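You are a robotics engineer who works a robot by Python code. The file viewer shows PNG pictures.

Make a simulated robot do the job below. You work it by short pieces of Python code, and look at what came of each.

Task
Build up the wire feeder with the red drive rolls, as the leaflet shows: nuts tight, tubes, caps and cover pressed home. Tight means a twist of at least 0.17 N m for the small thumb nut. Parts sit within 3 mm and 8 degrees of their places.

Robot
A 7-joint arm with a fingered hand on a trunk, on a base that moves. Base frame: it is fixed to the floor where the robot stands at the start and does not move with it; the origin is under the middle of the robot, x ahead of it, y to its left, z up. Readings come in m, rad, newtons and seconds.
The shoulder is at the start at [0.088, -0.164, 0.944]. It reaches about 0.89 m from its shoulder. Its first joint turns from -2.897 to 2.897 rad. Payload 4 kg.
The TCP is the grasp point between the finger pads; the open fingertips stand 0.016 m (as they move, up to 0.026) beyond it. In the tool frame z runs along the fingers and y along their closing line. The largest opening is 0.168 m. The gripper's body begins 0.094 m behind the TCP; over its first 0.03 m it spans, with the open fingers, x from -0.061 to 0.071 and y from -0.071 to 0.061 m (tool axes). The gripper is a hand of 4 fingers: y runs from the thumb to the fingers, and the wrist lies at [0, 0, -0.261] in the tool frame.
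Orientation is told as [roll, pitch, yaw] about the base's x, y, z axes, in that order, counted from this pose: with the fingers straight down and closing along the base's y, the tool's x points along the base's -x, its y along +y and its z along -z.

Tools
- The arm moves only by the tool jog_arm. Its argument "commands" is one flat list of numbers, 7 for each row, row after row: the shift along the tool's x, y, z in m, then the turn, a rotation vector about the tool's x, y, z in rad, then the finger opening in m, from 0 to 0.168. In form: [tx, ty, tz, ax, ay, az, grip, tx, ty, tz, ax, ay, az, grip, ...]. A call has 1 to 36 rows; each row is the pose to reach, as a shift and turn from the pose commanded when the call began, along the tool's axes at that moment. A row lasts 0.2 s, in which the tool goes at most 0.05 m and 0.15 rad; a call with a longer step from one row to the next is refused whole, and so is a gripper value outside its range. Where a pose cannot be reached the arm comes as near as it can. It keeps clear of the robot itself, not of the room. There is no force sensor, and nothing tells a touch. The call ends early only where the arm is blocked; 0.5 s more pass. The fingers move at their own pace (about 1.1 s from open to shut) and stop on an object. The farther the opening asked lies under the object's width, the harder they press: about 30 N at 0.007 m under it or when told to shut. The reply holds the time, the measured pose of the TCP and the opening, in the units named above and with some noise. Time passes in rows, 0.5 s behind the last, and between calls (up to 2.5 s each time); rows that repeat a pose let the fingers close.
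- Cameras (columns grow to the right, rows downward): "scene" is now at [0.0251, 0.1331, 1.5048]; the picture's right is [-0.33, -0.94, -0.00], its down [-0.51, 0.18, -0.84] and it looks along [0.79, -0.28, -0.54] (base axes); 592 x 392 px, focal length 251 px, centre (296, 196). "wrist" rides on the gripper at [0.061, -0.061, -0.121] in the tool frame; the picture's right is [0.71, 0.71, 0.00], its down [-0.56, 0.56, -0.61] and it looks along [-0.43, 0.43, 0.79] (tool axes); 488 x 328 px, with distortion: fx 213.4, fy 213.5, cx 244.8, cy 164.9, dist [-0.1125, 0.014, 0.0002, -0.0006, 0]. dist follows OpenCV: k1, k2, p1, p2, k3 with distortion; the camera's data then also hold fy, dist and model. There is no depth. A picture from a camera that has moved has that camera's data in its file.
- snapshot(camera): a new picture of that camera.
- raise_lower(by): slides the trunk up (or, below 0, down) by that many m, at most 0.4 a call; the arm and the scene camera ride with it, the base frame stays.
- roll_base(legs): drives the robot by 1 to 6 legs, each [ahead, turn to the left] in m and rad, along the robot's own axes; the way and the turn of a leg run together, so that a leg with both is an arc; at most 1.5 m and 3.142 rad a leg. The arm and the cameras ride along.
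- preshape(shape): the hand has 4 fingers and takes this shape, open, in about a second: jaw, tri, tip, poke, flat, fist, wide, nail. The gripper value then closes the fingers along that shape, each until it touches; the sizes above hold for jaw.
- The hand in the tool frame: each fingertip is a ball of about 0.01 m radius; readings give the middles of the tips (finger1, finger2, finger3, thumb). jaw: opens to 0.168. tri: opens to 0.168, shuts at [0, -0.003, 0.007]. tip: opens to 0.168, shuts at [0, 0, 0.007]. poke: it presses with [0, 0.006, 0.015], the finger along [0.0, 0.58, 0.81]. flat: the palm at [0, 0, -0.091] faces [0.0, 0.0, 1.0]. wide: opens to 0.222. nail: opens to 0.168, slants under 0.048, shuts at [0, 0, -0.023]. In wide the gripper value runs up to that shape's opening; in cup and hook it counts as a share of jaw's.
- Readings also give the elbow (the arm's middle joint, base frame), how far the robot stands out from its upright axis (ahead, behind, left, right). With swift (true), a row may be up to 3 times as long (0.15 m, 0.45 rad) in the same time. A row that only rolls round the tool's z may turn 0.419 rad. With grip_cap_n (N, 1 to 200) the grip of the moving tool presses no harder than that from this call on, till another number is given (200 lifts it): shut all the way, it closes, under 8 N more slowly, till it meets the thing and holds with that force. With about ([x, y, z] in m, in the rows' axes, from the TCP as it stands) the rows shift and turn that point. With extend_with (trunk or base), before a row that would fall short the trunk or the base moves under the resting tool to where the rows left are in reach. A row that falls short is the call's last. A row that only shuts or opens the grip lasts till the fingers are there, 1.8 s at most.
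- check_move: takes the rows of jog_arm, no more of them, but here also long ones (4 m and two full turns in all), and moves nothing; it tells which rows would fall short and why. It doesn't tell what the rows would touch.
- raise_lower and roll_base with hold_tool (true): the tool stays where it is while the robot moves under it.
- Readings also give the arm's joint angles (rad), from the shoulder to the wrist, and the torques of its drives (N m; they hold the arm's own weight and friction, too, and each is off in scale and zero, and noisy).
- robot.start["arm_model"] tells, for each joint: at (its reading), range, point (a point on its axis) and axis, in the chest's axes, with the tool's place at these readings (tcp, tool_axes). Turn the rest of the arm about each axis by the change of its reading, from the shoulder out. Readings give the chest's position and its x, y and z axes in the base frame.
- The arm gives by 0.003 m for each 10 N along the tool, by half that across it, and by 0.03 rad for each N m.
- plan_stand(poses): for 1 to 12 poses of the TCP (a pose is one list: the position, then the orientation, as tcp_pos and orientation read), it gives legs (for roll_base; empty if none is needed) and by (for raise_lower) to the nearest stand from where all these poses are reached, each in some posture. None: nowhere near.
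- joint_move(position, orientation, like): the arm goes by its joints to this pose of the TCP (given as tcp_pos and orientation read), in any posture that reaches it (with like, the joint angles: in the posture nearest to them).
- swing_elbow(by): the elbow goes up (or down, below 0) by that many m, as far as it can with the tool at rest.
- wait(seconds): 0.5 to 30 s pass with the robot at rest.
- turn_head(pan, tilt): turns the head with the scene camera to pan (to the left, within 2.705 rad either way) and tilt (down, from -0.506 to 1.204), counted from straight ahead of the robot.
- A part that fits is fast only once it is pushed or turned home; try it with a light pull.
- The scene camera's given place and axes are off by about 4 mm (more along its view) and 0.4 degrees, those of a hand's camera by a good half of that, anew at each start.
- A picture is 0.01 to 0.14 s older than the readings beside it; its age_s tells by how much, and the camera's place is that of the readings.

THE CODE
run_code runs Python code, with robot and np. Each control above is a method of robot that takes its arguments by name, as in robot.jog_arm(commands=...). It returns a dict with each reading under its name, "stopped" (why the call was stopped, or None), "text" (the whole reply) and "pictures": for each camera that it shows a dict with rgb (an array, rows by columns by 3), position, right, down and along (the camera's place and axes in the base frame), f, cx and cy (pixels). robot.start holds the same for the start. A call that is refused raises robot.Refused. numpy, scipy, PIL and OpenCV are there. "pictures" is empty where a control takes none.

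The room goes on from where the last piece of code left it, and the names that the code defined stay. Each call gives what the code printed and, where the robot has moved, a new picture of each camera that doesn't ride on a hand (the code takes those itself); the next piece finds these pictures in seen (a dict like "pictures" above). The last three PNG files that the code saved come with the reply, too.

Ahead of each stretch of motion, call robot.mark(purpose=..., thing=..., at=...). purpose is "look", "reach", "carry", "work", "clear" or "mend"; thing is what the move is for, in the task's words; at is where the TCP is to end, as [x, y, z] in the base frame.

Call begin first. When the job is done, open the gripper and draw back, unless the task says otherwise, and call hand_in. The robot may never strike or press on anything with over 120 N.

Request:
begin()

```text
The code runs in /workdir/runs/start0.
clock: 0.0
tcp_pos: [0.2739, -0.4021, 1.0632]
orientation: [0.0, 0.0, -0.001]
width: 0.1681
shape: jaw
fingertips: [[0.0933, -0.0005, 0.0074], [0.0005, 0.0931, 0.0068], [-0.0932, 0.0002, 0.0068], [-0.0002, -0.0929, 0.0072]]
joint angles: [1.4, -0.393, -0.061, 1.632, -0.396, 1.571, -2.18]
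joint torques: [0.02, 0.04, -5.04, -8.56, 0.08, 0.0, -0.03]
elbow: [0.0975, -0.1819, 1.2882]
trunk travel left (down, up): [-0.508, 0.082]
robot x, y, heading: [0.0007, -0.0018, -0.001]
stands out: [0.379, 0.255, 0.267, 0.507]
chest position: [-0.0003, -0.0005, 1.0224]
chest axes: [[1.0, 0.0, 0.0], [0.0, 1.0, 0.0001], [0.0, -0.0001, 1.0]]
head pan, tilt: [-0.337, 0.576]
at 0 s; pictures: scene
```

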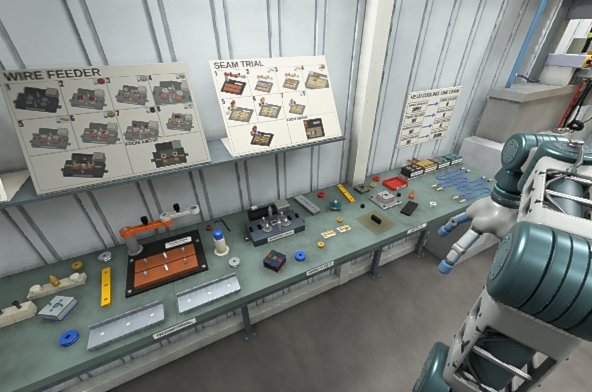

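```python
from PIL import Image
import cv2, json
s=robot.start
for k,v in s.items():
    if k!='pictures': print(k, v)
p=s['pictures']
for c in p:
    print(c,{k:v for k,v in p[c].items() if k!='rgb'})
im=p['scene']['rgb']
Image.fromarray(im).resize((592*3,392*3),Image.LANCZOS).save('s0.png')
```

```text
stopped None
text clock: 0.0
tcp_pos: [0.2739, -0.4021, 1.0632]
orientation: [0.0, 0.0, -0.001]
width: 0.1681
shape: jaw
fingertips: [[0.0933, -0.0005, 0.0074], [0.0005, 0.0931, 0.0068], [-0.0932, 0.0002, 0.0068], [-0.0002, -0.0929, 0.0072]]
joint angles: [1.4, -0.393, -0.061, 1.632, -0.396, 1.571, -2.18]
joint torques: [0.02, 0.04, -5.04, -8.56, 0.08, 0.0, -0.03]
elbow: [0.0975, -0.1819, 1.2882]
trunk travel left (down, up): [-0.508, 0.082]
robot x, y, heading: [0.0007, -0.0018, -0.001]
stands out: [0.379, 0.255, 0.267, 0.507]
chest position: [-0.0003, -0.0005, 1.0224]
chest axes: [[1.0, 0.0, 0.0], [0.0, 1.0, 0.0001], [0.0, -0.0001, 1.0]]
head pan, tilt: [-0.337, 0.576]
clock 0.0
tcp_pos [0.2739, -0.4021, 1.0632]
orientation [0.0, 0.0, -0.001]
width 0.1681
shape jaw
fingertips [[0.0933, -0.0005, 0.0074], [0.0005, 0.0931, 0.0068], [-0.0932, 0.0002, 0.0068], [-0.0002, -0.0929, 0.0072]]
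joint angles [1.4, -0.393, -0.061, 1.632, -0.396, 1.571, -2.18]
joint torques [0.02, 0.04, -5.04, -8.56, 0.08, 0.0, -0.03]
elbow [0.0975, -0.1819, 1.2882]
trunk travel left (down, up) [-0.508, 0.082]
robot x, y, heading [0.0007, -0.0018, -0.001]
stands out [0.379, 0.255, 0.267, 0.507]
chest position [-0.0003, -0.0005, 1.0224]
chest axes [[1.0, 0.0, 0.0], [0.0, 1.0, 0.0001], [0.0, -0.0001, 1.0]]
head pan, tilt [-0.337, 0.576]
arm_model {'at': [1.39906, -0.39305, -0.06091, 1.63171, -0.39636, 1.5708, -2.18044], 'range': [[-2.86234, 2.86234], [-2.35619, 2.35619], [-1.46608, 2.05949], [0.03491, 2.56563], [-1.46608, 1.46608], [-2.00713, 2.00713], [-3.00197, 3.00197]], 'point': [[0.06, 0.0001, -0.1597], [0.0884, -0.1635, -0.0797], [0.0884, -0.1635, 0.0001], [0.0991, -0.1803, 0.2641], [0.2123, -0.3589, 0.3], [0.2737, -0.4018, 0.3], [0.2737, -0.4018, 0.23]], 'axis': [[0.0, -0.0001, -1.0], [0.0, -0.0001, -1.0], [0.8447, 0.5353, -0.0001], [0.8447, 0.5353, -0.0001], [0.0, 0.0, -1.0], [0.5726, 0.8199, -0.0001], [0.0, -0.0001, -1.0]], 'slides': [False, False, False, False, False, False, False], 'tcp': [0.2737, -0.4018, 0.0392], 'tool_axes': [[-1.0, 0.0, 0.0], [0.0, 1.0, -0.0001], [0.0, -0.0001, -1.0]]}
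scene {'position': array([0.0251, 0.1331, 1.5048]), 'right': array([-3.298e-01, -9.441e-01, -1.000e-04]), 'down': array([-0.5135,  0.1795, -0.8391]), 'along': array([ 0.7922, -0.2767, -0.544 ]), 'f': 250.8, 'cx': 296.0, 'cy': 196.0, 'age_s': 0.089}
wrist {'position': array([ 0.2135, -0.4626,  1.1844]), 'right': array([-7.067e-01,  7.075e-01,  1.000e-04]), 'down': array([0.5583, 0.5576, 0.6144]), 'along': array([ 0.4346,  0.4342, -0.7891]), 'f': 213.4, 'cx': 244.8, 'cy': 164.9, 'fy': 213.5, 'dist': array([-0.1125,  0.014 ,  0.0002, -0.0006,  0.    ]), 'model': 'radial', 'age_s': 0.109}
at 0 s; pictures: s0.png
```

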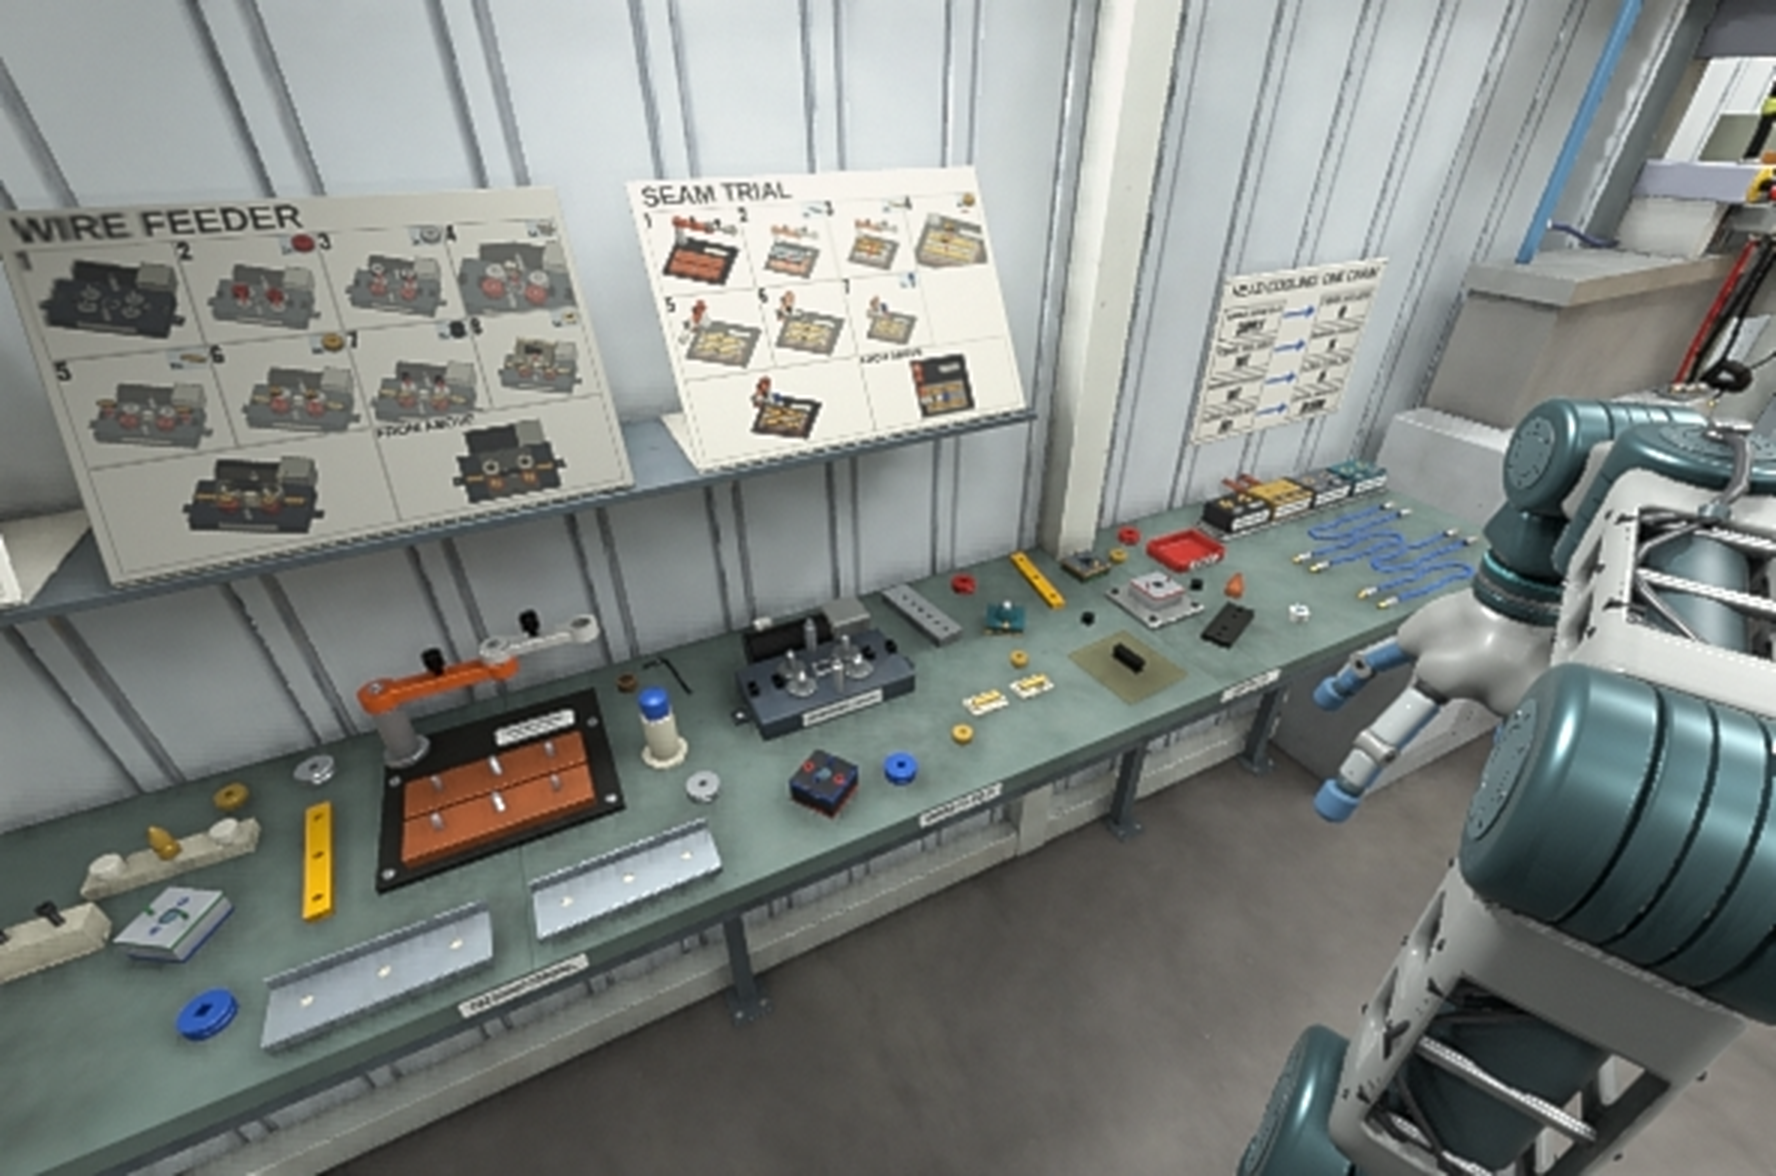

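```python
import numpy as np, cv2, pickle, os
from PIL import Image, ImageDraw
from scipy.spatial.transform import Rotation as Rot
np.set_printoptions(precision=4,suppress=True,linewidth=150)
def KD(c):
    K=np.array([[c['f'],0,c['cx']],[0,c.get('fy',c['f']),c['cy']],[0,0,1.]])
    return K,np.array(c.get('dist',np.zeros(5)),float)
def Rc(c): return np.array([c['right'],c['down'],c['along']]).T
def ray(c,u,v):
    K,D=KD(c)
    q=cv2.undistortPointsIter(np.array([[[u,v]]],float),K,D,None,None,(3,50,1e-9))[0,0]
    d=Rc(c)@np.array([q[0],q[1],1]); return d/np.linalg.norm(d)
def onz(c,u,v,z):
    d=ray(c,u,v); p=np.array(c['position']); return p+d*(z-p[2])/d[2]
def proj(c,P):
    K,D=KD(c); P=np.atleast_2d(np.array(P,float))
    q=(P-np.array(c['position']))@Rc(c)
    uv,_=cv2.projectPoints(q,np.zeros(3),np.zeros(3),K,D); return uv[:,0,:]
def tri(obs):
    A=np.zeros((3,3));b=np.zeros(3)
    for c,u,v in obs:
        d=ray(c,u,v);M=np.eye(3)-np.outer(d,d);A+=M;b+=M@np.array(c['position'])
    P=np.linalg.solve(A,b)
    return P,[proj(c,P)[0]-np.array([u,v]) for c,u,v in obs]
def snap(cam,n=1):
    cs=[robot.snapshot(camera=cam)['pictures'][cam] for i in range(n)]
    c=dict(cs[-1]); c['rgb']=np.mean([x['rgb'].astype(float) for x in cs],0).round().astype(np.uint8)
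    for k in ['position','right','down','along']: c[k]=np.mean([x[k] for x in cs],0)
    return c
def crop(c,box,s,fn,grid=0,pts=None):
    im=Image.fromarray(c['rgb'] if isinstance(c,dict) else c).crop(box)
    im=im.resize((im.width*s,im.height*s),Image.BICUBIC)
    d=ImageDraw.Draw(im)
    if grid:
        for x in range((box[0]//grid+1)*grid,box[2],grid):
            X=(x-box[0]+.5)*s; d.line([X,0,X,8],fill=(255,255,0)); d.text((X+2,8),str(x),fill=(255,255,0))
        for y in range((box[1]//grid+1)*grid,box[3],grid):
            Y=(y-box[1]+.5)*s; d.line([0,Y,8,Y],fill=(255,255,0)); d.text((10,Y-5),str(y),fill=(255,255,0))
    if pts is not None:
        for u,v in pts:
            X=(u-box[0]+.5)*s;Y=(v-box[1]+.5)*s; d.ellipse([X-2,Y-2,X+2,Y+2],fill=(255,0,255))
    if fn: im.save(fn)
    return im
c0=snap('scene',6)
r=robot.snapshot(camera='scene'); print(r.keys()); print(r['text'])
for z in (0.7,0.75,0.8):
    print(z,[onz(c0,u/3,v/3,z) for u,v in [(100,1150),(700,890),(1300,655),(0,835),(1040,550),(830,700),(963,585),(1128,537)]])
print('leg',onz(c0,748/3,1012/3,0),onz(c0,1123/3,830/3,0))
crop(c0,(0,55,220,200),7,'a.png')
crop(c0,(190,160,430,290),7,'b.png',10)
w0=snap('wrist',3); crop(w0,(0,0,488,328),2,'w.png')
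```

```text
dict_keys(['stopped', 'text', 'taken', 'pictures'])
taken
0.7 [array([0.5435, 0.7148, 0.7   ]), array([0.6359, 0.1617, 0.7   ]), array([ 0.7611, -0.8784,  0.7   ]), array([1.02  , 1.0137, 0.7   ]), array([ 1.2308, -0.6314,  0.7   ]), array([ 0.9169, -0.0801,  0.7   ]), array([ 1.1584, -0.4199,  0.7   ]), array([ 1.2176, -0.8416,  0.7   ])]
0.75 [array([0.5113, 0.6787, 0.75  ]), array([0.598 , 0.1599, 0.75  ]), array([ 0.7154, -0.8155,  0.75  ]), array([0.9582, 0.959 , 0.75  ]), array([ 1.1559, -0.5839,  0.75  ]), array([ 0.8615, -0.0669,  0.75  ]), array([ 1.088 , -0.3856,  0.75  ]), array([ 1.1435, -0.7811,  0.75  ])]
0.8 [array([0.4791, 0.6425, 0.8   ]), array([0.56  , 0.1581, 0.8   ]), array([ 0.6697, -0.7527,  0.8   ]), array([0.8964, 0.9042, 0.8   ]), array([ 1.081 , -0.5364,  0.8   ]), array([ 0.8061, -0.0536,  0.8   ]), array([ 1.0176, -0.3512,  0.8   ]), array([ 1.0694, -0.7205,  0.8   ])]
leg [0.86   0.1333 0.    ] [ 0.9939 -0.8169  0.    ]
at 0 s; pictures: a.png, b.png, w.png
```

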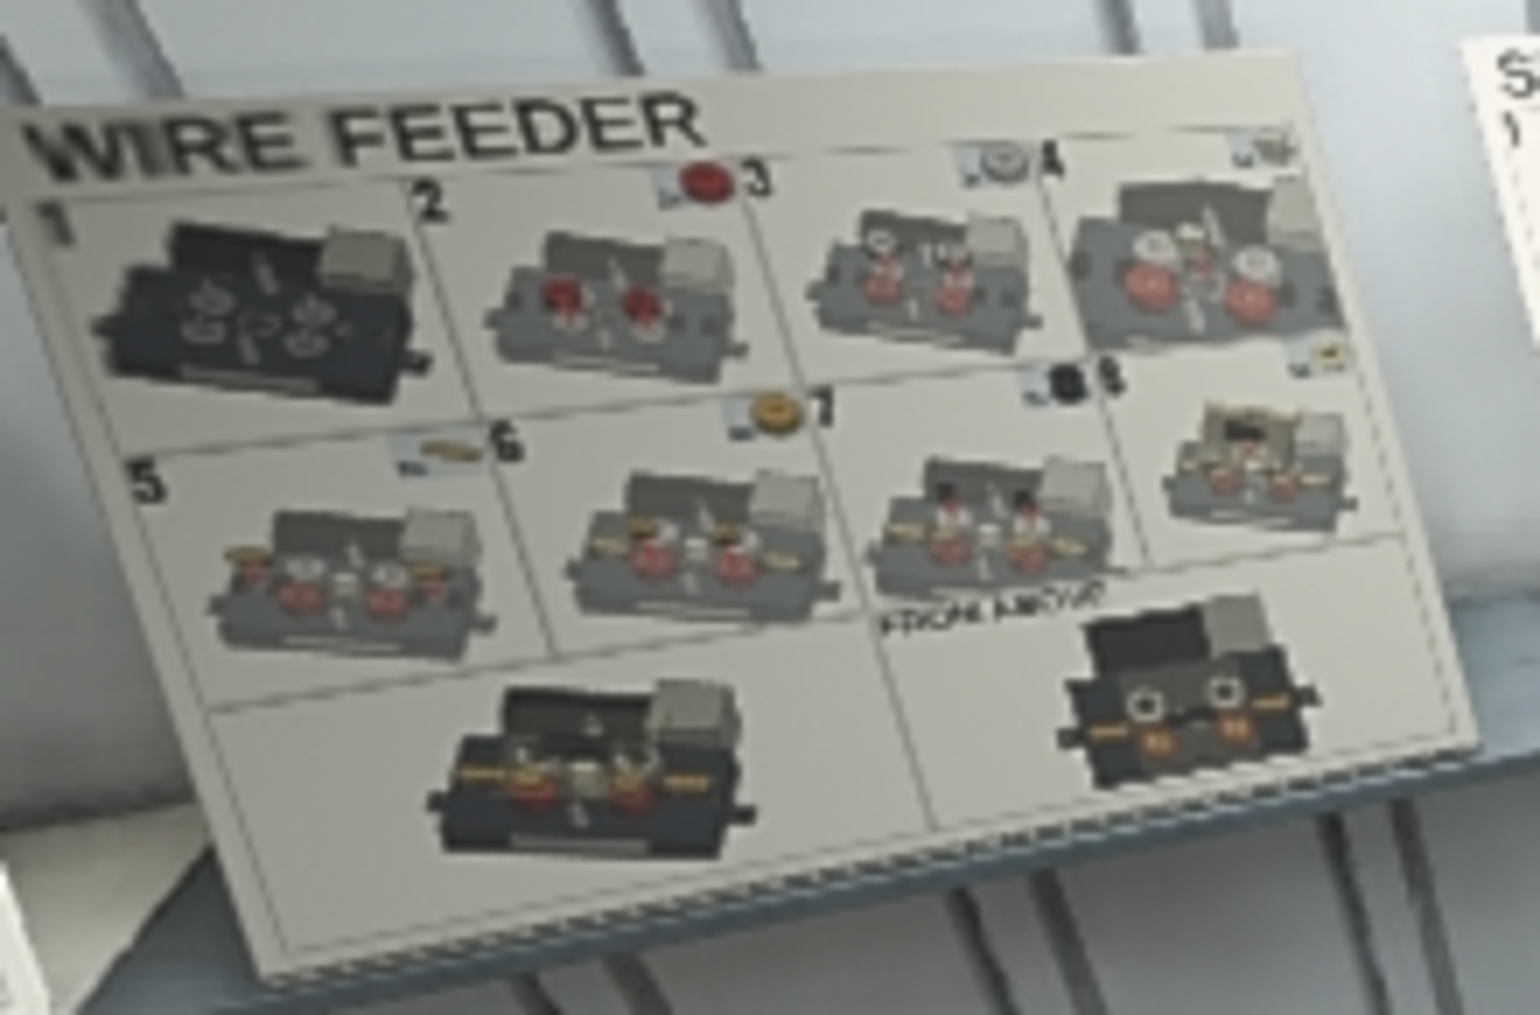

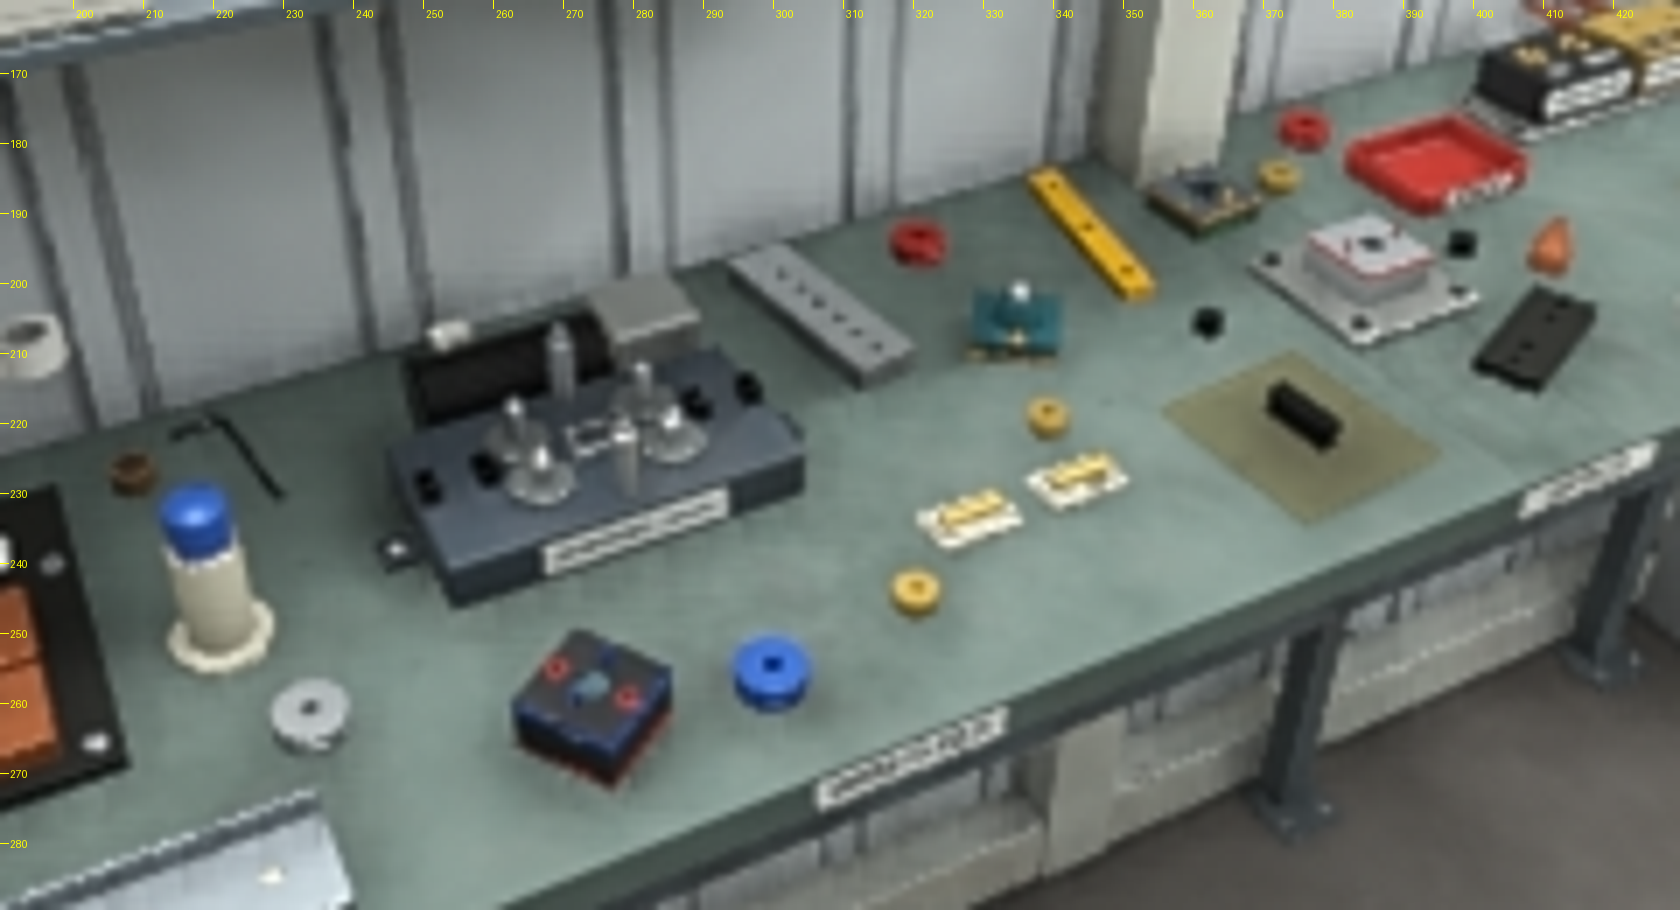

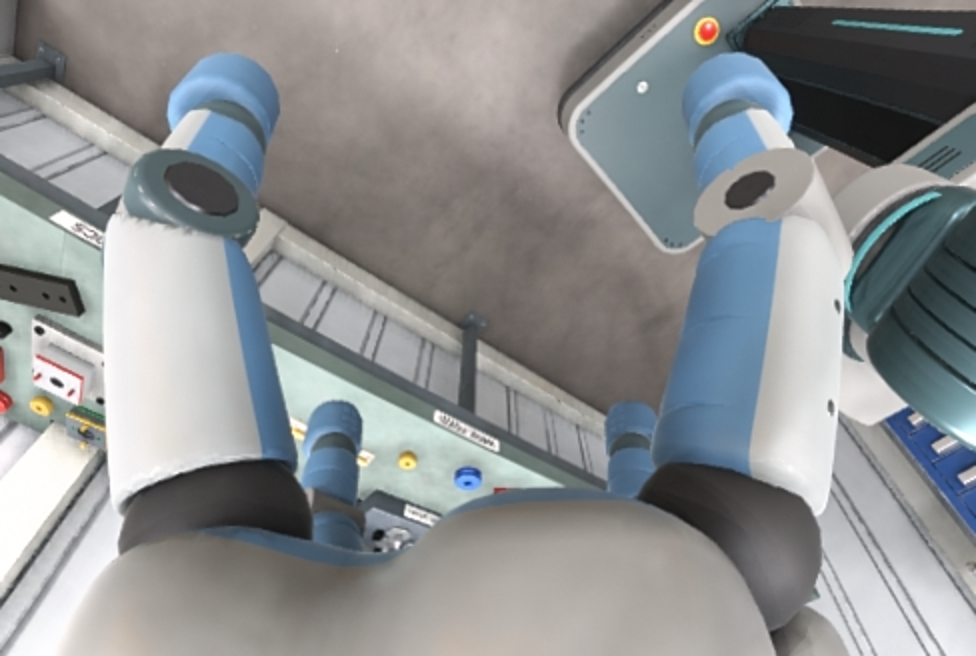

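```python
print(tri([(c0,299.7,254.5),(w0,233.5,239)]))
print(tri([(c0,320.3,243.3),(w0,203.5,230)]))
print(tri([(c0,372,184),(w0,20.5,203)]))
print(tri([(c0,385.5,194.5),(w0,29,190.5)]))
robot.mark(purpose='look',thing='leaflet',at=[0.274,-0.402,1.063])
r=robot.turn_head(pan=0.45,tilt=0.5)
c1=snap('scene',6)
crop(c1,(0,0,592,392),3,'a.png',20)
print(r['text'])
```

```text
(array([ 0.6323, -0.0934,  0.8287]), [array([0.0698, 0.6266]), array([-0.4652,  0.6101])])
(array([ 0.6573, -0.186 ,  0.8316]), [array([0.069 , 0.7413]), array([-0.6388,  0.7893])])
(array([ 0.9893, -0.6352,  0.8234]), [array([-0.1516,  0.5914]), array([-1.0716,  0.6547])])
(array([ 0.8425, -0.6084,  0.8523]), [array([-0.0842,  0.4002]), array([-0.7371,  0.4582])])
clock: 1.5
tcp_pos: [0.274, -0.4021, 1.0632]
orientation: [0.0, 0.0, -0.001]
width: 0.1681
shape: jaw
fingertips: [[0.0933, -0.0005, 0.0074], [0.0005, 0.0931, 0.0068], [-0.0932, 0.0002, 0.0068], [-0.0002, -0.0929, 0.0072]]
joint angles: [1.4, -0.393, -0.061, 1.632, -0.396, 1.571, -2.18]
joint torques: [-0.15, 0.01, -5.15, -8.56, 0.06, 0.0, -0.04]
elbow: [0.0975, -0.1819, 1.2882]
trunk travel left (down, up): [-0.508, 0.082]
robot x, y, heading: [0.0007, -0.0018, -0.001]
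stands out: [0.379, 0.255, 0.267, 0.507]
chest position: [-0.0003, -0.0005, 1.0224]
chest axes: [[1.0, 0.0, 0.0], [0.0, 1.0, 0.0001], [0.0, -0.0001, 1.0]]
head pan, tilt: [0.449, 0.499]
at 2 s; pictures: scene, a.png
```

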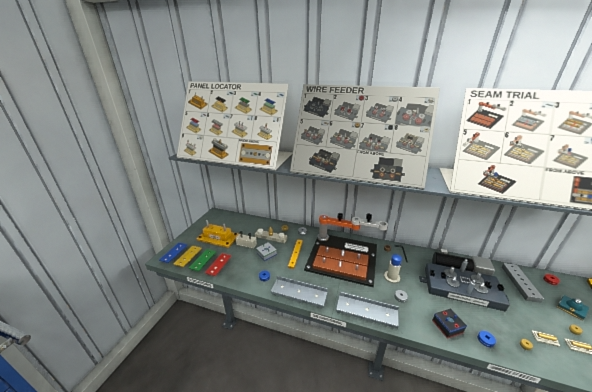

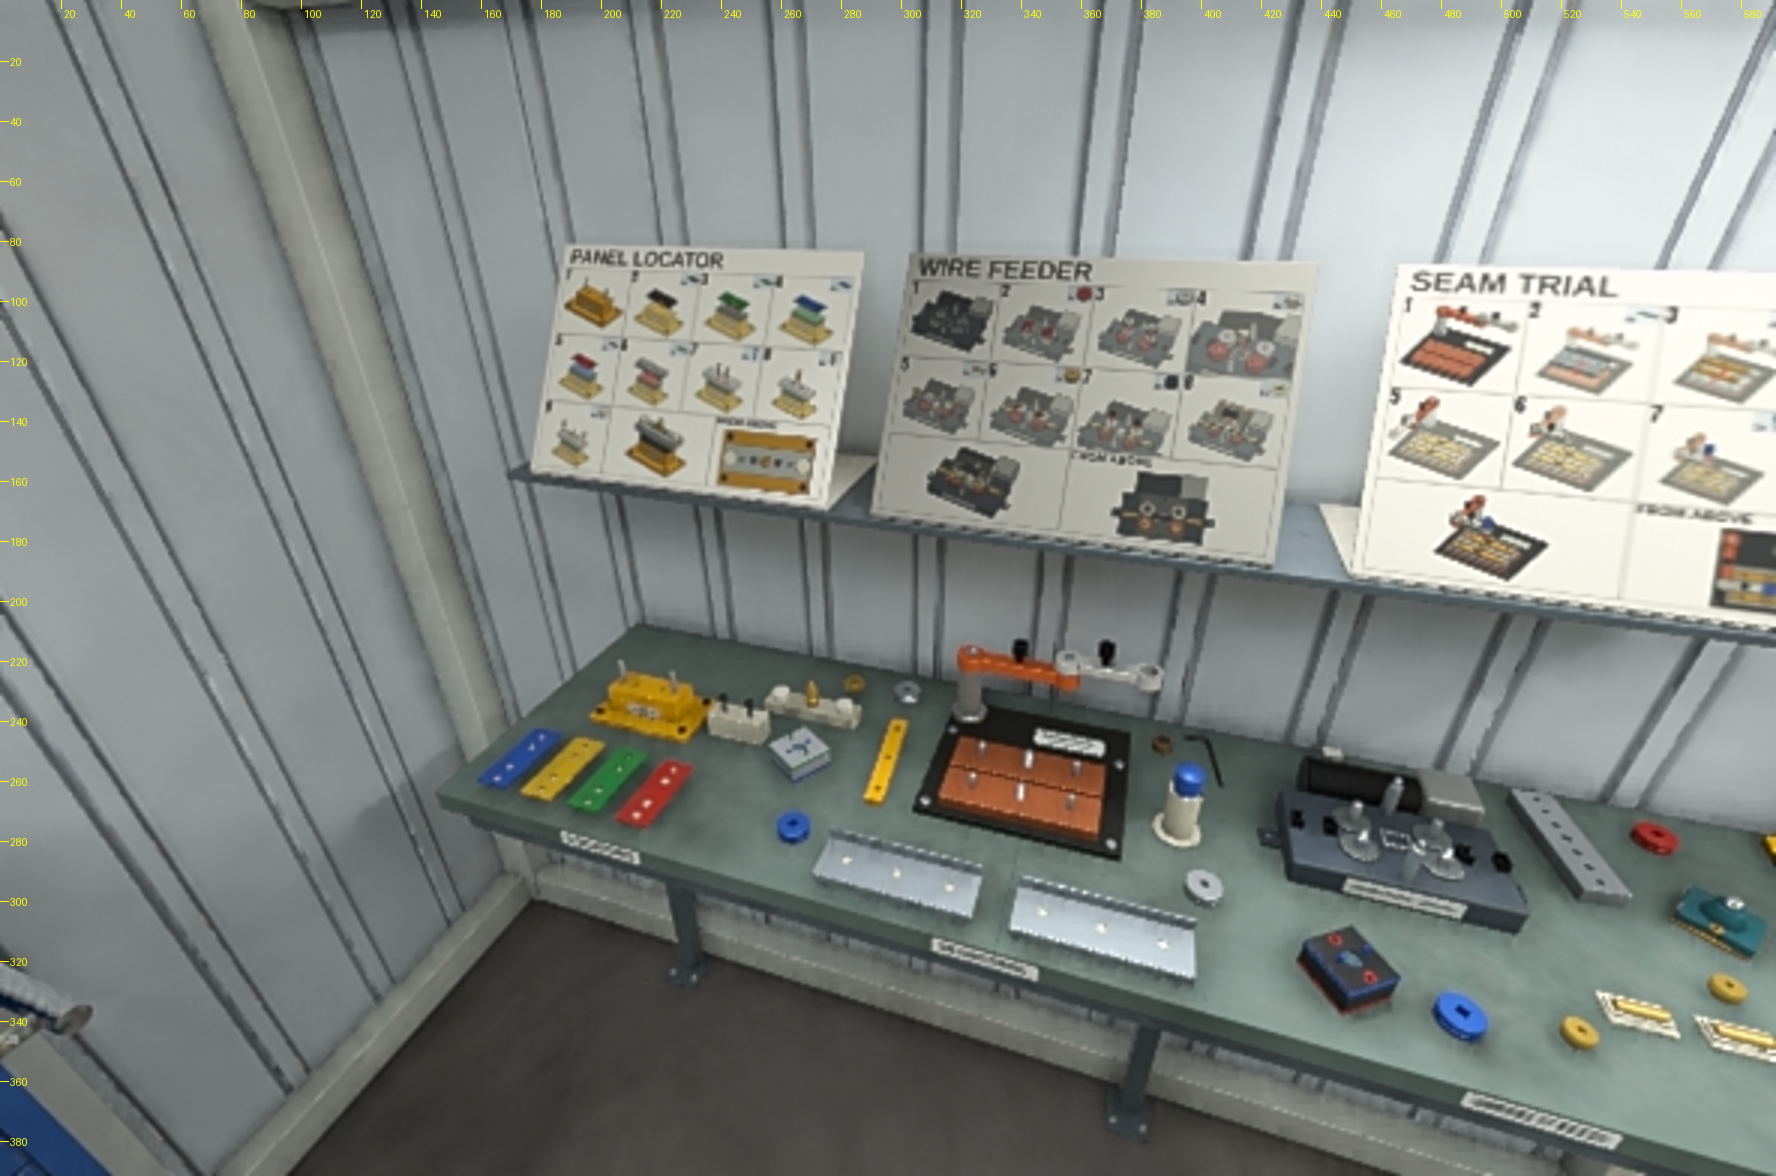

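```python
ZB=0.815
things={'red1':(321,194),'red2':(376,178),'grey1':(233.7,261),'grey2':(105,255.5),'guide':(433,203.5),'tube1':(328,232.5),'tube2':(343.5,227),'nutA':(320.3,243.3),'nutB':(339.3,218.5),'nutC':(372,184),'nutD':(77,264.5),'cap1':(362,205),'cap2':(398.5,194),'cover':(376,221)}
P0={k:onz(c0,u,v,ZB+0.012) for k,(u,v) in things.items()}
for k in P0: print(k,P0[k])
for uv in [(254,241),(304,224),(245,222),(291,209),(266.5,228),(285.5,222)]: print('feeder',onz(c0,*uv,ZB+0.035))
for uv in [(100,1150),(700,890),(1300,655),(0,835),(1040,550)]: print('edge',onz(c0,uv[0]/3,uv[1]/3,ZB))
print(c1['position'])
# shelf / leaflet corners
print(tri([(c0,263/7-.5,55+980/7-.5),(c1,872/3-.5,514/3-.5)]))
print(tri([(c0,1480/7-.5,55+745/7-.5),(c1,1275/3-.5,566/3-.5)]))
print(tri([(c0,1293/7-.5,55+52/7-.5),(c1,1318/3-.5,262/3-.5)]))
for ks in (['red1'],['red1','red2'],['red1','red2','guide','cap2','cover'],['grey2']):
    poses=[list(P0[k])+[0,0,0.136] for k in ks]+[[0.79,-0.05,0.9,0,0,0.136]]
    print(ks,robot.plan_stand(poses=poses)['text'])
```

```text
red1 [ 0.9881 -0.3365  0.827 ]
red2 [ 1.0392 -0.6945  0.827 ]
grey1 [0.6847 0.137  0.827 ]
grey2 [0.8658 0.5754 0.827 ]
guide [ 0.7357 -0.8042  0.827 ]
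tube1 [ 0.7123 -0.2444  0.827 ]
tube2 [ 0.7223 -0.3203  0.827 ]
nutA [ 0.6654 -0.1896  0.827 ]
nutB [ 0.7794 -0.3305  0.827 ]
nutC [ 0.9893 -0.6355  0.827 ]
nutD [0.8492 0.6563 0.827 ]
cap1 [ 0.8361 -0.4793  0.827 ]
cap2 [ 0.8595 -0.7044  0.827 ]
cover [ 0.7117 -0.4716  0.827 ]
feeder [0.7372 0.0517 0.85  ]
feeder [ 0.7689 -0.1614  0.85  ]
feeder [0.8616 0.0645 0.85  ]
feeder [ 0.8857 -0.144   0.85  ]
feeder [ 0.795  -0.0105  0.85  ]
feeder [ 0.8063 -0.0937  0.85  ]
edge [0.4694 0.6317 0.815 ]
edge [0.5486 0.1576 0.815 ]
edge [ 0.6559 -0.7339  0.815 ]
edge [0.8778 0.8878 0.815 ]
edge [ 1.0585 -0.5221  0.815 ]
[0.0229 0.2028 1.5117]
(array([0.742 , 0.5723, 1.1674]), [array([-0.2891, -0.9534]), array([-0.131,  0.706])])
(array([0.7886, 0.1475, 1.1727]), [array([-0.0776, -0.5056]), array([-0.1401,  0.5332])])
(array([0.9716, 0.1706, 1.4333]), [array([-0.2075, -1.0518]), array([-0.2647,  1.0387])])
['red1'] legs: [[0.0, -0.278], [0.546, 0.0], [0.0, 0.539]]
by: -0.2
['red1', 'red2'] legs: [[0.0, -0.36], [0.6408, 0.0], [0.0, 0.621]]
by: -0.2
['red1', 'red2', 'guide', 'cap2', 'cover'] legs: [[0.0, -0.876], [0.5858, 0.0], [0.0, 1.923]]
by: 0.0
['grey2'] legs: [[0.0, 0.785], [0.4243, 0.0], [0.0, 0.262]]
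by: 0.0
at 2 s; pictures: scene
```

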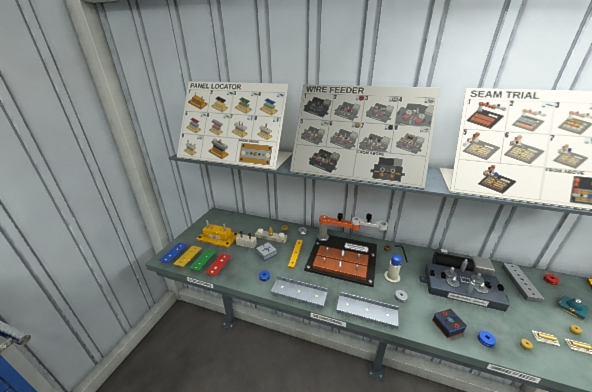

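```python
robot.mark(purpose='look',thing='room between robot and bench',at=[0.274,-0.402,1.063])
r=robot.turn_head(pan=-0.9,tilt=1.15)
c2=snap('scene',4)
crop(c2,(0,0,592,392),3,'a.png',20)
print({k:v for k,v in c2.items() if k!='rgb'})
crop(w0,(244,0,488,328),4,'w.png',20)
```

```text
{'position': array([-0.0228,  0.1157,  1.4604]), 'right': array([-0.7844, -0.6202, -0.0001]), 'down': array([-0.5662,  0.7162, -0.408 ]), 'along': array([ 0.2531, -0.32  , -0.913 ]), 'f': 250.8, 'cx': 296.0, 'cy': 196.0, 'age_s': 0.101}
at 3 s; pictures: scene, a.png, w.png
```

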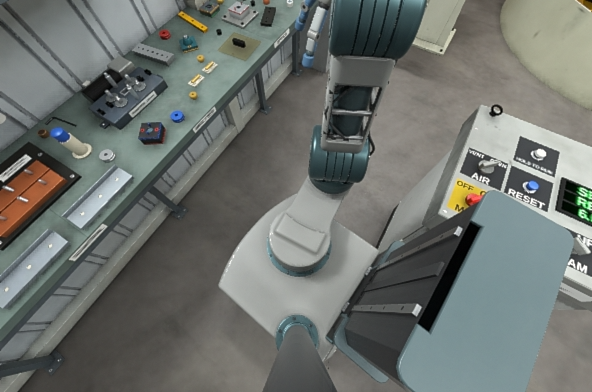

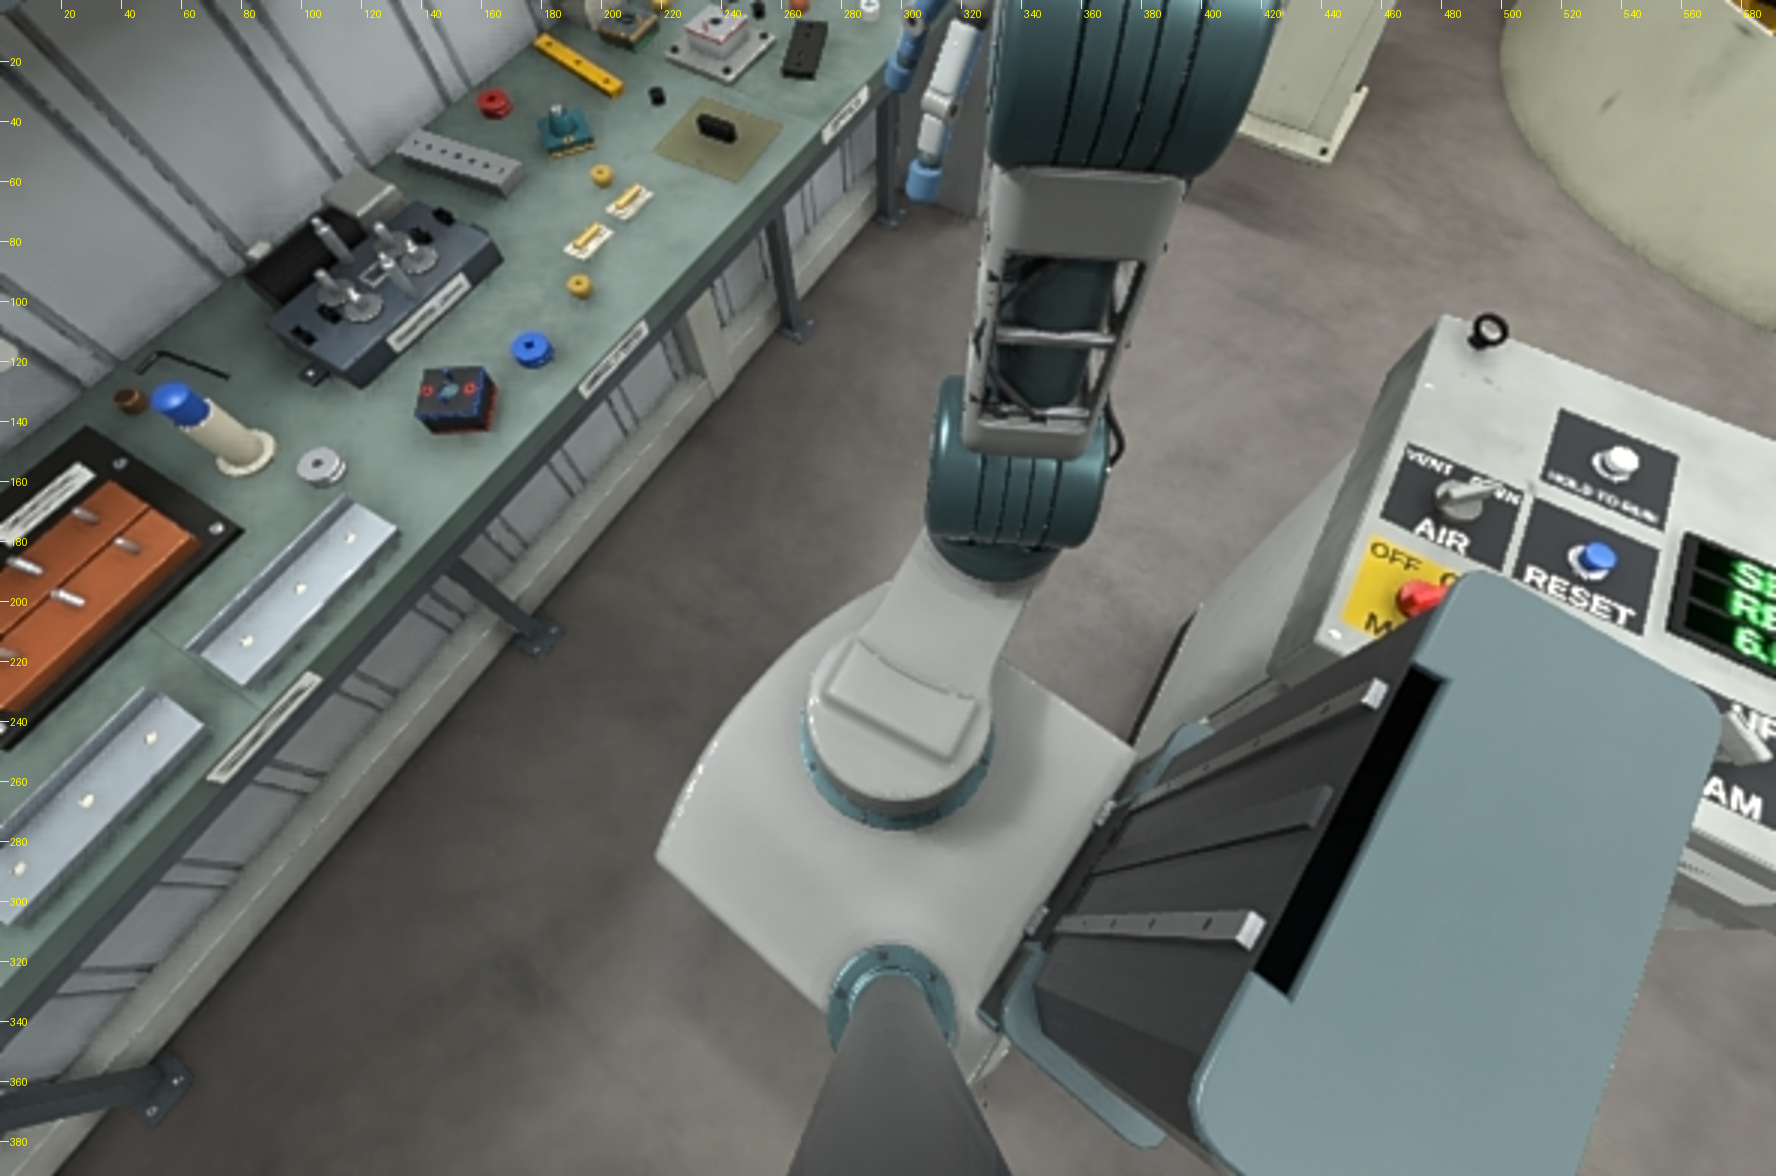

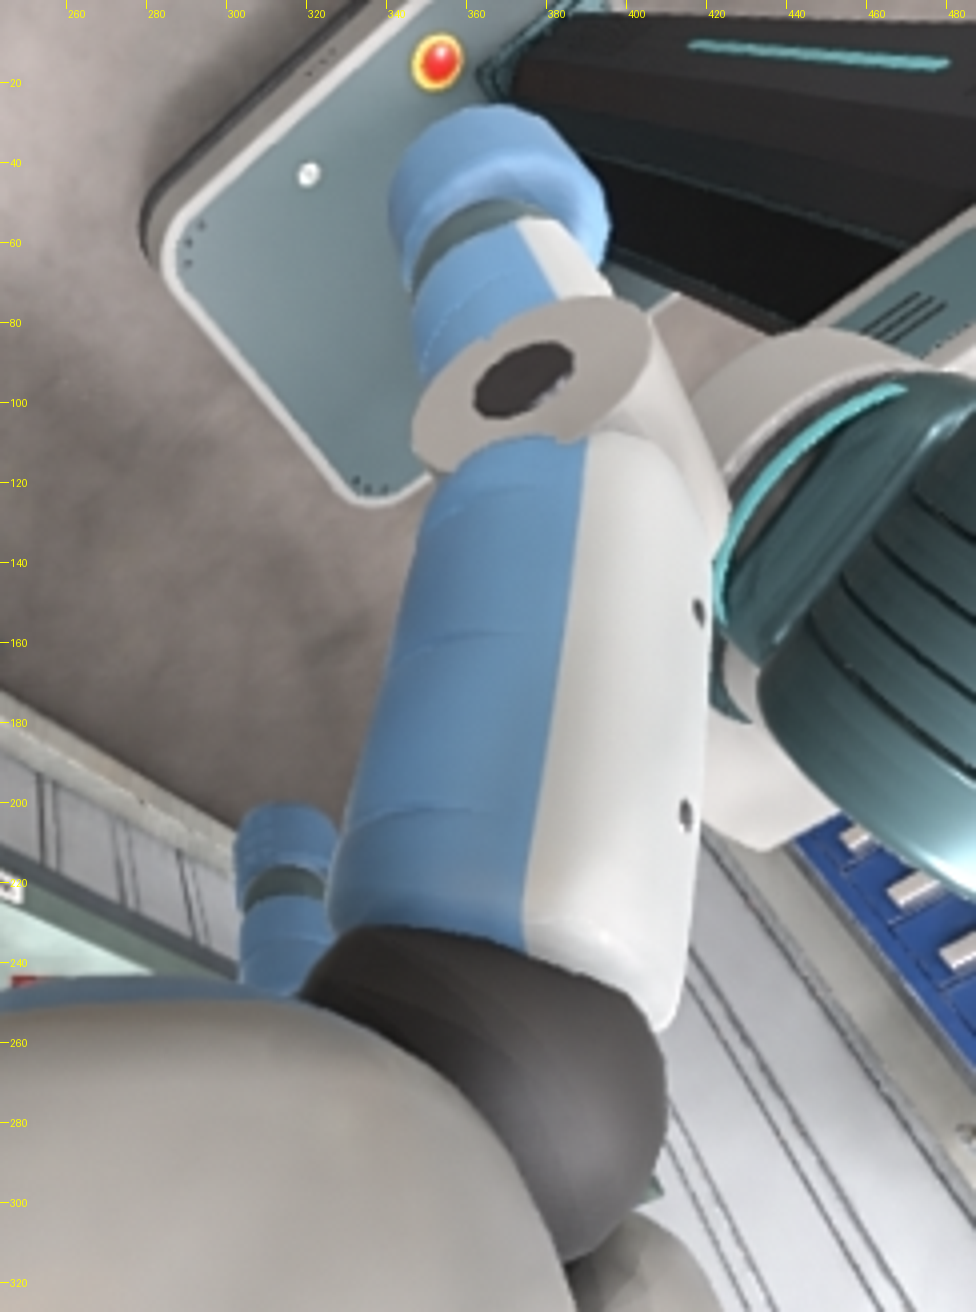

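```python
for uv in [(656,857),(720,720),(800,635),(890,580),(1003,658),(1135,750),(900,735),(893,1000)]:
    print(uv,onz(c2,uv[0]/3,uv[1]/3,0.85),onz(c2,uv[0]/3,uv[1]/3,0.82))
for uv in [(1445,315),(1310,650),(1776,440)]:
    print('desk',[onz(c2,uv[0]/3,uv[1]/3,z) for z in (0.8,0.9,1.0,1.1)])
print('desk foot',onz(c2,1190/3,620/3,0),onz(c2,1135/3,740/3,0))
for uv in [(279,55),(284,66),(333,125),(340,126)]: print('base',[onz(w0,*uv,z) for z in (0.1,0.2,0.3)])
AM=robot.start['arm_model']
q0=np.array(AM['at']);PT=np.array(AM['point']);AX=np.array(AM['axis']);RNG=np.array(AM['range'])
def fk(q,allp=False):
    R=np.eye(3);t=np.zeros(3);pts=[]
    for i in range(7):
        pts.append(R@PT[i]+t)
        Ri=Rot.from_rotvec(AX[i]/np.linalg.norm(AX[i])*(q[i]-q0[i])).as_matrix()
        t=t+R@(PT[i]-Ri@PT[i]);R=R@Ri
    p=R@np.array(AM['tcp'])+t; Rt=R@np.array(AM['tool_axes']).T
    return (p,Rt,pts) if allp else (p,Rt)
print(fk(np.zeros(7),True))
print(tri([(c0,299.7,254.5),(w0,233.5,239),(c2,531/3-.5,346/3-.5),(c1,1461/3-.5,1012/3-.5)]))
```

```text
(656, 857) [0.1458 0.1891 0.85  ] [0.1541 0.1927 0.82  ]
(720, 720) [0.1811 0.0811 0.85  ] [0.1911 0.0794 0.82  ]
(800, 635) [ 0.1785 -0.0162  0.85  ] [ 0.1884 -0.0226  0.82  ]
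(890, 580) [ 0.1499 -0.1055  0.85  ] [ 0.1584 -0.1164  0.82  ]
(1003, 658) [ 0.0289 -0.1078  0.85  ] [ 0.0314 -0.1188  0.82  ]
(1135, 750) [-0.0998 -0.1096  0.85  ] [-0.1036 -0.1207  0.82  ]
(900, 735) [ 0.0571 -0.0011  0.85  ] [ 0.061  -0.0068  0.82  ]
(893, 1000) [-0.0562  0.1523  0.85  ] [-0.0578  0.1541  0.82  ]
desk [array([-0.1282, -0.7812,  0.8   ]), array([-0.1123, -0.6454,  0.9   ]), array([-0.0963, -0.5096,  1.    ]), array([-0.0803, -0.3738,  1.1   ])]
desk [array([-0.1857, -0.309 ,  0.8   ]), array([-0.161 , -0.2447,  0.9   ]), array([-0.1364, -0.1804,  1.    ]), array([-0.1117, -0.1161,  1.1   ])]
desk [array([-0.4679, -0.8301,  0.8   ]), array([-0.4005, -0.6869,  0.9   ]), array([-0.3331, -0.5437,  1.    ]), array([-0.2657, -0.4005,  1.1   ])]
desk foot [-0.1575 -0.7295 -0.    ] [-0.1971 -0.4402  0.    ]
base [array([ 0.2326, -0.2154,  0.1   ]), array([ 0.2308, -0.2382,  0.2   ]), array([ 0.229, -0.261,  0.3  ])]
base [array([ 0.2479, -0.1599,  0.1   ]), array([ 0.2448, -0.1878,  0.2   ]), array([ 0.2416, -0.2157,  0.3   ])]
base [array([0.2472, 0.2874, 0.1   ]), array([0.2441, 0.2183, 0.2   ]), array([0.241 , 0.1491, 0.3   ])]
base [array([0.2204, 0.3222, 0.1   ]), array([0.2197, 0.2498, 0.2   ]), array([0.2191, 0.1774, 0.3   ])]
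(array([0.2261, 0.0003, 0.8095]), array([[-0.0001, -1.    ,  0.    ],
       [ 1.    , -0.0001,  0.0001],
       [-0.0001,  0.    ,  1.    ]]), [array([ 0.06  ,  0.0001, -0.1597]), array([ 0.2261,  0.0001, -0.0797]), array([0.2261, 0.0001, 0.0001]), array([0.262 , 0.0002, 0.2624]), array([0.2262, 0.0002, 0.4738]), array([0.2262, 0.0002, 0.5487]), array([0.2262, 0.0002, 0.6187])])
(array([ 0.6347, -0.0924,  0.8282]), [array([-0.4326,  0.3228]), array([-0.7689,  0.9203]), array([-0.1818, -0.3606]), array([0.2284, 1.6232])])
at 3 s; pictures: none, as the robot has not moved
```

```python
from scipy.optimize import least_squares
PSI=0.1357
def RB(psi=None):
    psi=PSI if psi is None else psi
    return Rot.from_euler('z',psi).as_matrix()
def toB(P): return np.array(P)@RB()
def toW(P): return np.array(P)@RB().T
def simlegs(s,legs,n=30):
    s=np.array(s,float);out=[s.copy()]
    for a,t in legs:
        for i in range(n):
            h=s[2]+t/n/2; s=s+np.array([a/n*np.cos(h),a/n*np.sin(h),t/n]); out.append(s.copy())
    return np.array(out)
def foot(path,pts):
    pts=np.array(pts)
    return np.array([[s[:2]+np.array([[np.cos(s[2]),-np.sin(s[2])],[np.sin(s[2]),np.cos(s[2])]])@p for p in pts] for s in path])
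plate=[(0.154,0.193),(0.191,0.08),(0.19,0),(0.16,-0.117),(-0.1,0.2)]
basec=[(0.255,0.267),(0.255,-0.267),(-0.255,0.267),(-0.255,-0.267),(0,-0.267)]
def f(x): 
    legs=[[x[0],-1.15],[x[1],0],[0.10,1.15+PSI]]
    e=simlegs([0,0,-PSI],legs)[-1]; return [e[0]-0.315,e[1]+0.45]
x=least_squares(f,[0.1,0.3]).x
legs=[[x[0],-1.15],[x[1],0],[0.10,1.15+PSI]];print(legs)
pa=simlegs([0,0,-PSI],legs)
print('plate max u',foot(pa,plate)[...,0].max(),'base max u',foot(pa,basec)[...,0].max())
pw=simlegs([0,0,0],legs)
F=foot(pw,basec).reshape(-1,2); m=F[:,1]<-0.28; print('base min x near desk',F[m][F[m][:,0].argmin()])
H=foot(pw,[(0.274,-0.402)])[:,0]; print('hand min x',H[H[:,0].argmin()])
print(pw[-1])
```

```text
[[np.float64(0.23292578558798896), -1.15], [np.float64(0.2608981560983799), 0], [0.1, 1.2856999999999998]]
plate max u 0.5073293500270031 base max u 0.6325302350404396
base min x near desk [-0.0664 -0.3254]
hand min x [-0.0701 -0.5341]
[ 0.373  -0.4032  0.1357]
at 3 s; pictures: none, as the robot has not moved
```

```python
robot.mark(purpose='reach',thing='red drive rolls',at=[0.70,-0.765,1.063])
r=robot.roll_base(legs=[[0.233,-1.15],[0.261,0],[0.10,1.286]])
print(r['text'])
r=robot.turn_head(pan=0.2,tilt=0.72)
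c3=snap('scene',6)
crop(c3,(0,0,592,392),3,'a.png',20)
w1=snap('wrist',3); crop(w1,(0,0,488,328),3,'w.png',20)
print({k:v for k,v in c3.items() if k!='rgb'})
```

```text
clock: 11.6
tcp_pos: [0.6953, -0.7721, 1.0624]
orientation: [0.0, 0.001, 0.127]
width: 0.1681
shape: jaw
fingertips: [[0.0933, -0.0005, 0.0074], [0.0005, 0.0931, 0.0068], [-0.0932, 0.0002, 0.0068], [-0.0002, -0.0929, 0.0072]]
joint angles: [1.396, -0.391, -0.061, 1.634, -0.398, 1.571, -2.18]
joint torques: [0.55, 0.3, -4.98, -8.83, -0.06, 0.14, -0.06]
elbow: [0.4966, -0.5736, 1.286]
trunk travel left (down, up): [-0.508, 0.082]
robot x, y, heading: [0.3695, -0.4063, 0.129]
stands out: [0.379, 0.255, 0.267, 0.507]
chest position: [0.3721, -0.4081, 1.0233]
chest axes: [[0.9921, 0.1258, -0.0001], [-0.1258, 0.9921, 0.0001], [0.0001, -0.0001, 1.0]]
head pan, tilt: [-0.902, 1.15]
{'position': array([ 0.3726, -0.2274,  1.4919]), 'right': array([ 0.3211, -0.947 , -0.0001]), 'down': array([-0.6262, -0.2123, -0.7502]), 'along': array([ 0.7105,  0.241 , -0.6612]), 'f': 250.8, 'cx': 296.0, 'cy': 196.0, 'age_s': 0.11}
at 13 s; pictures: scene, a.png, w.png
```

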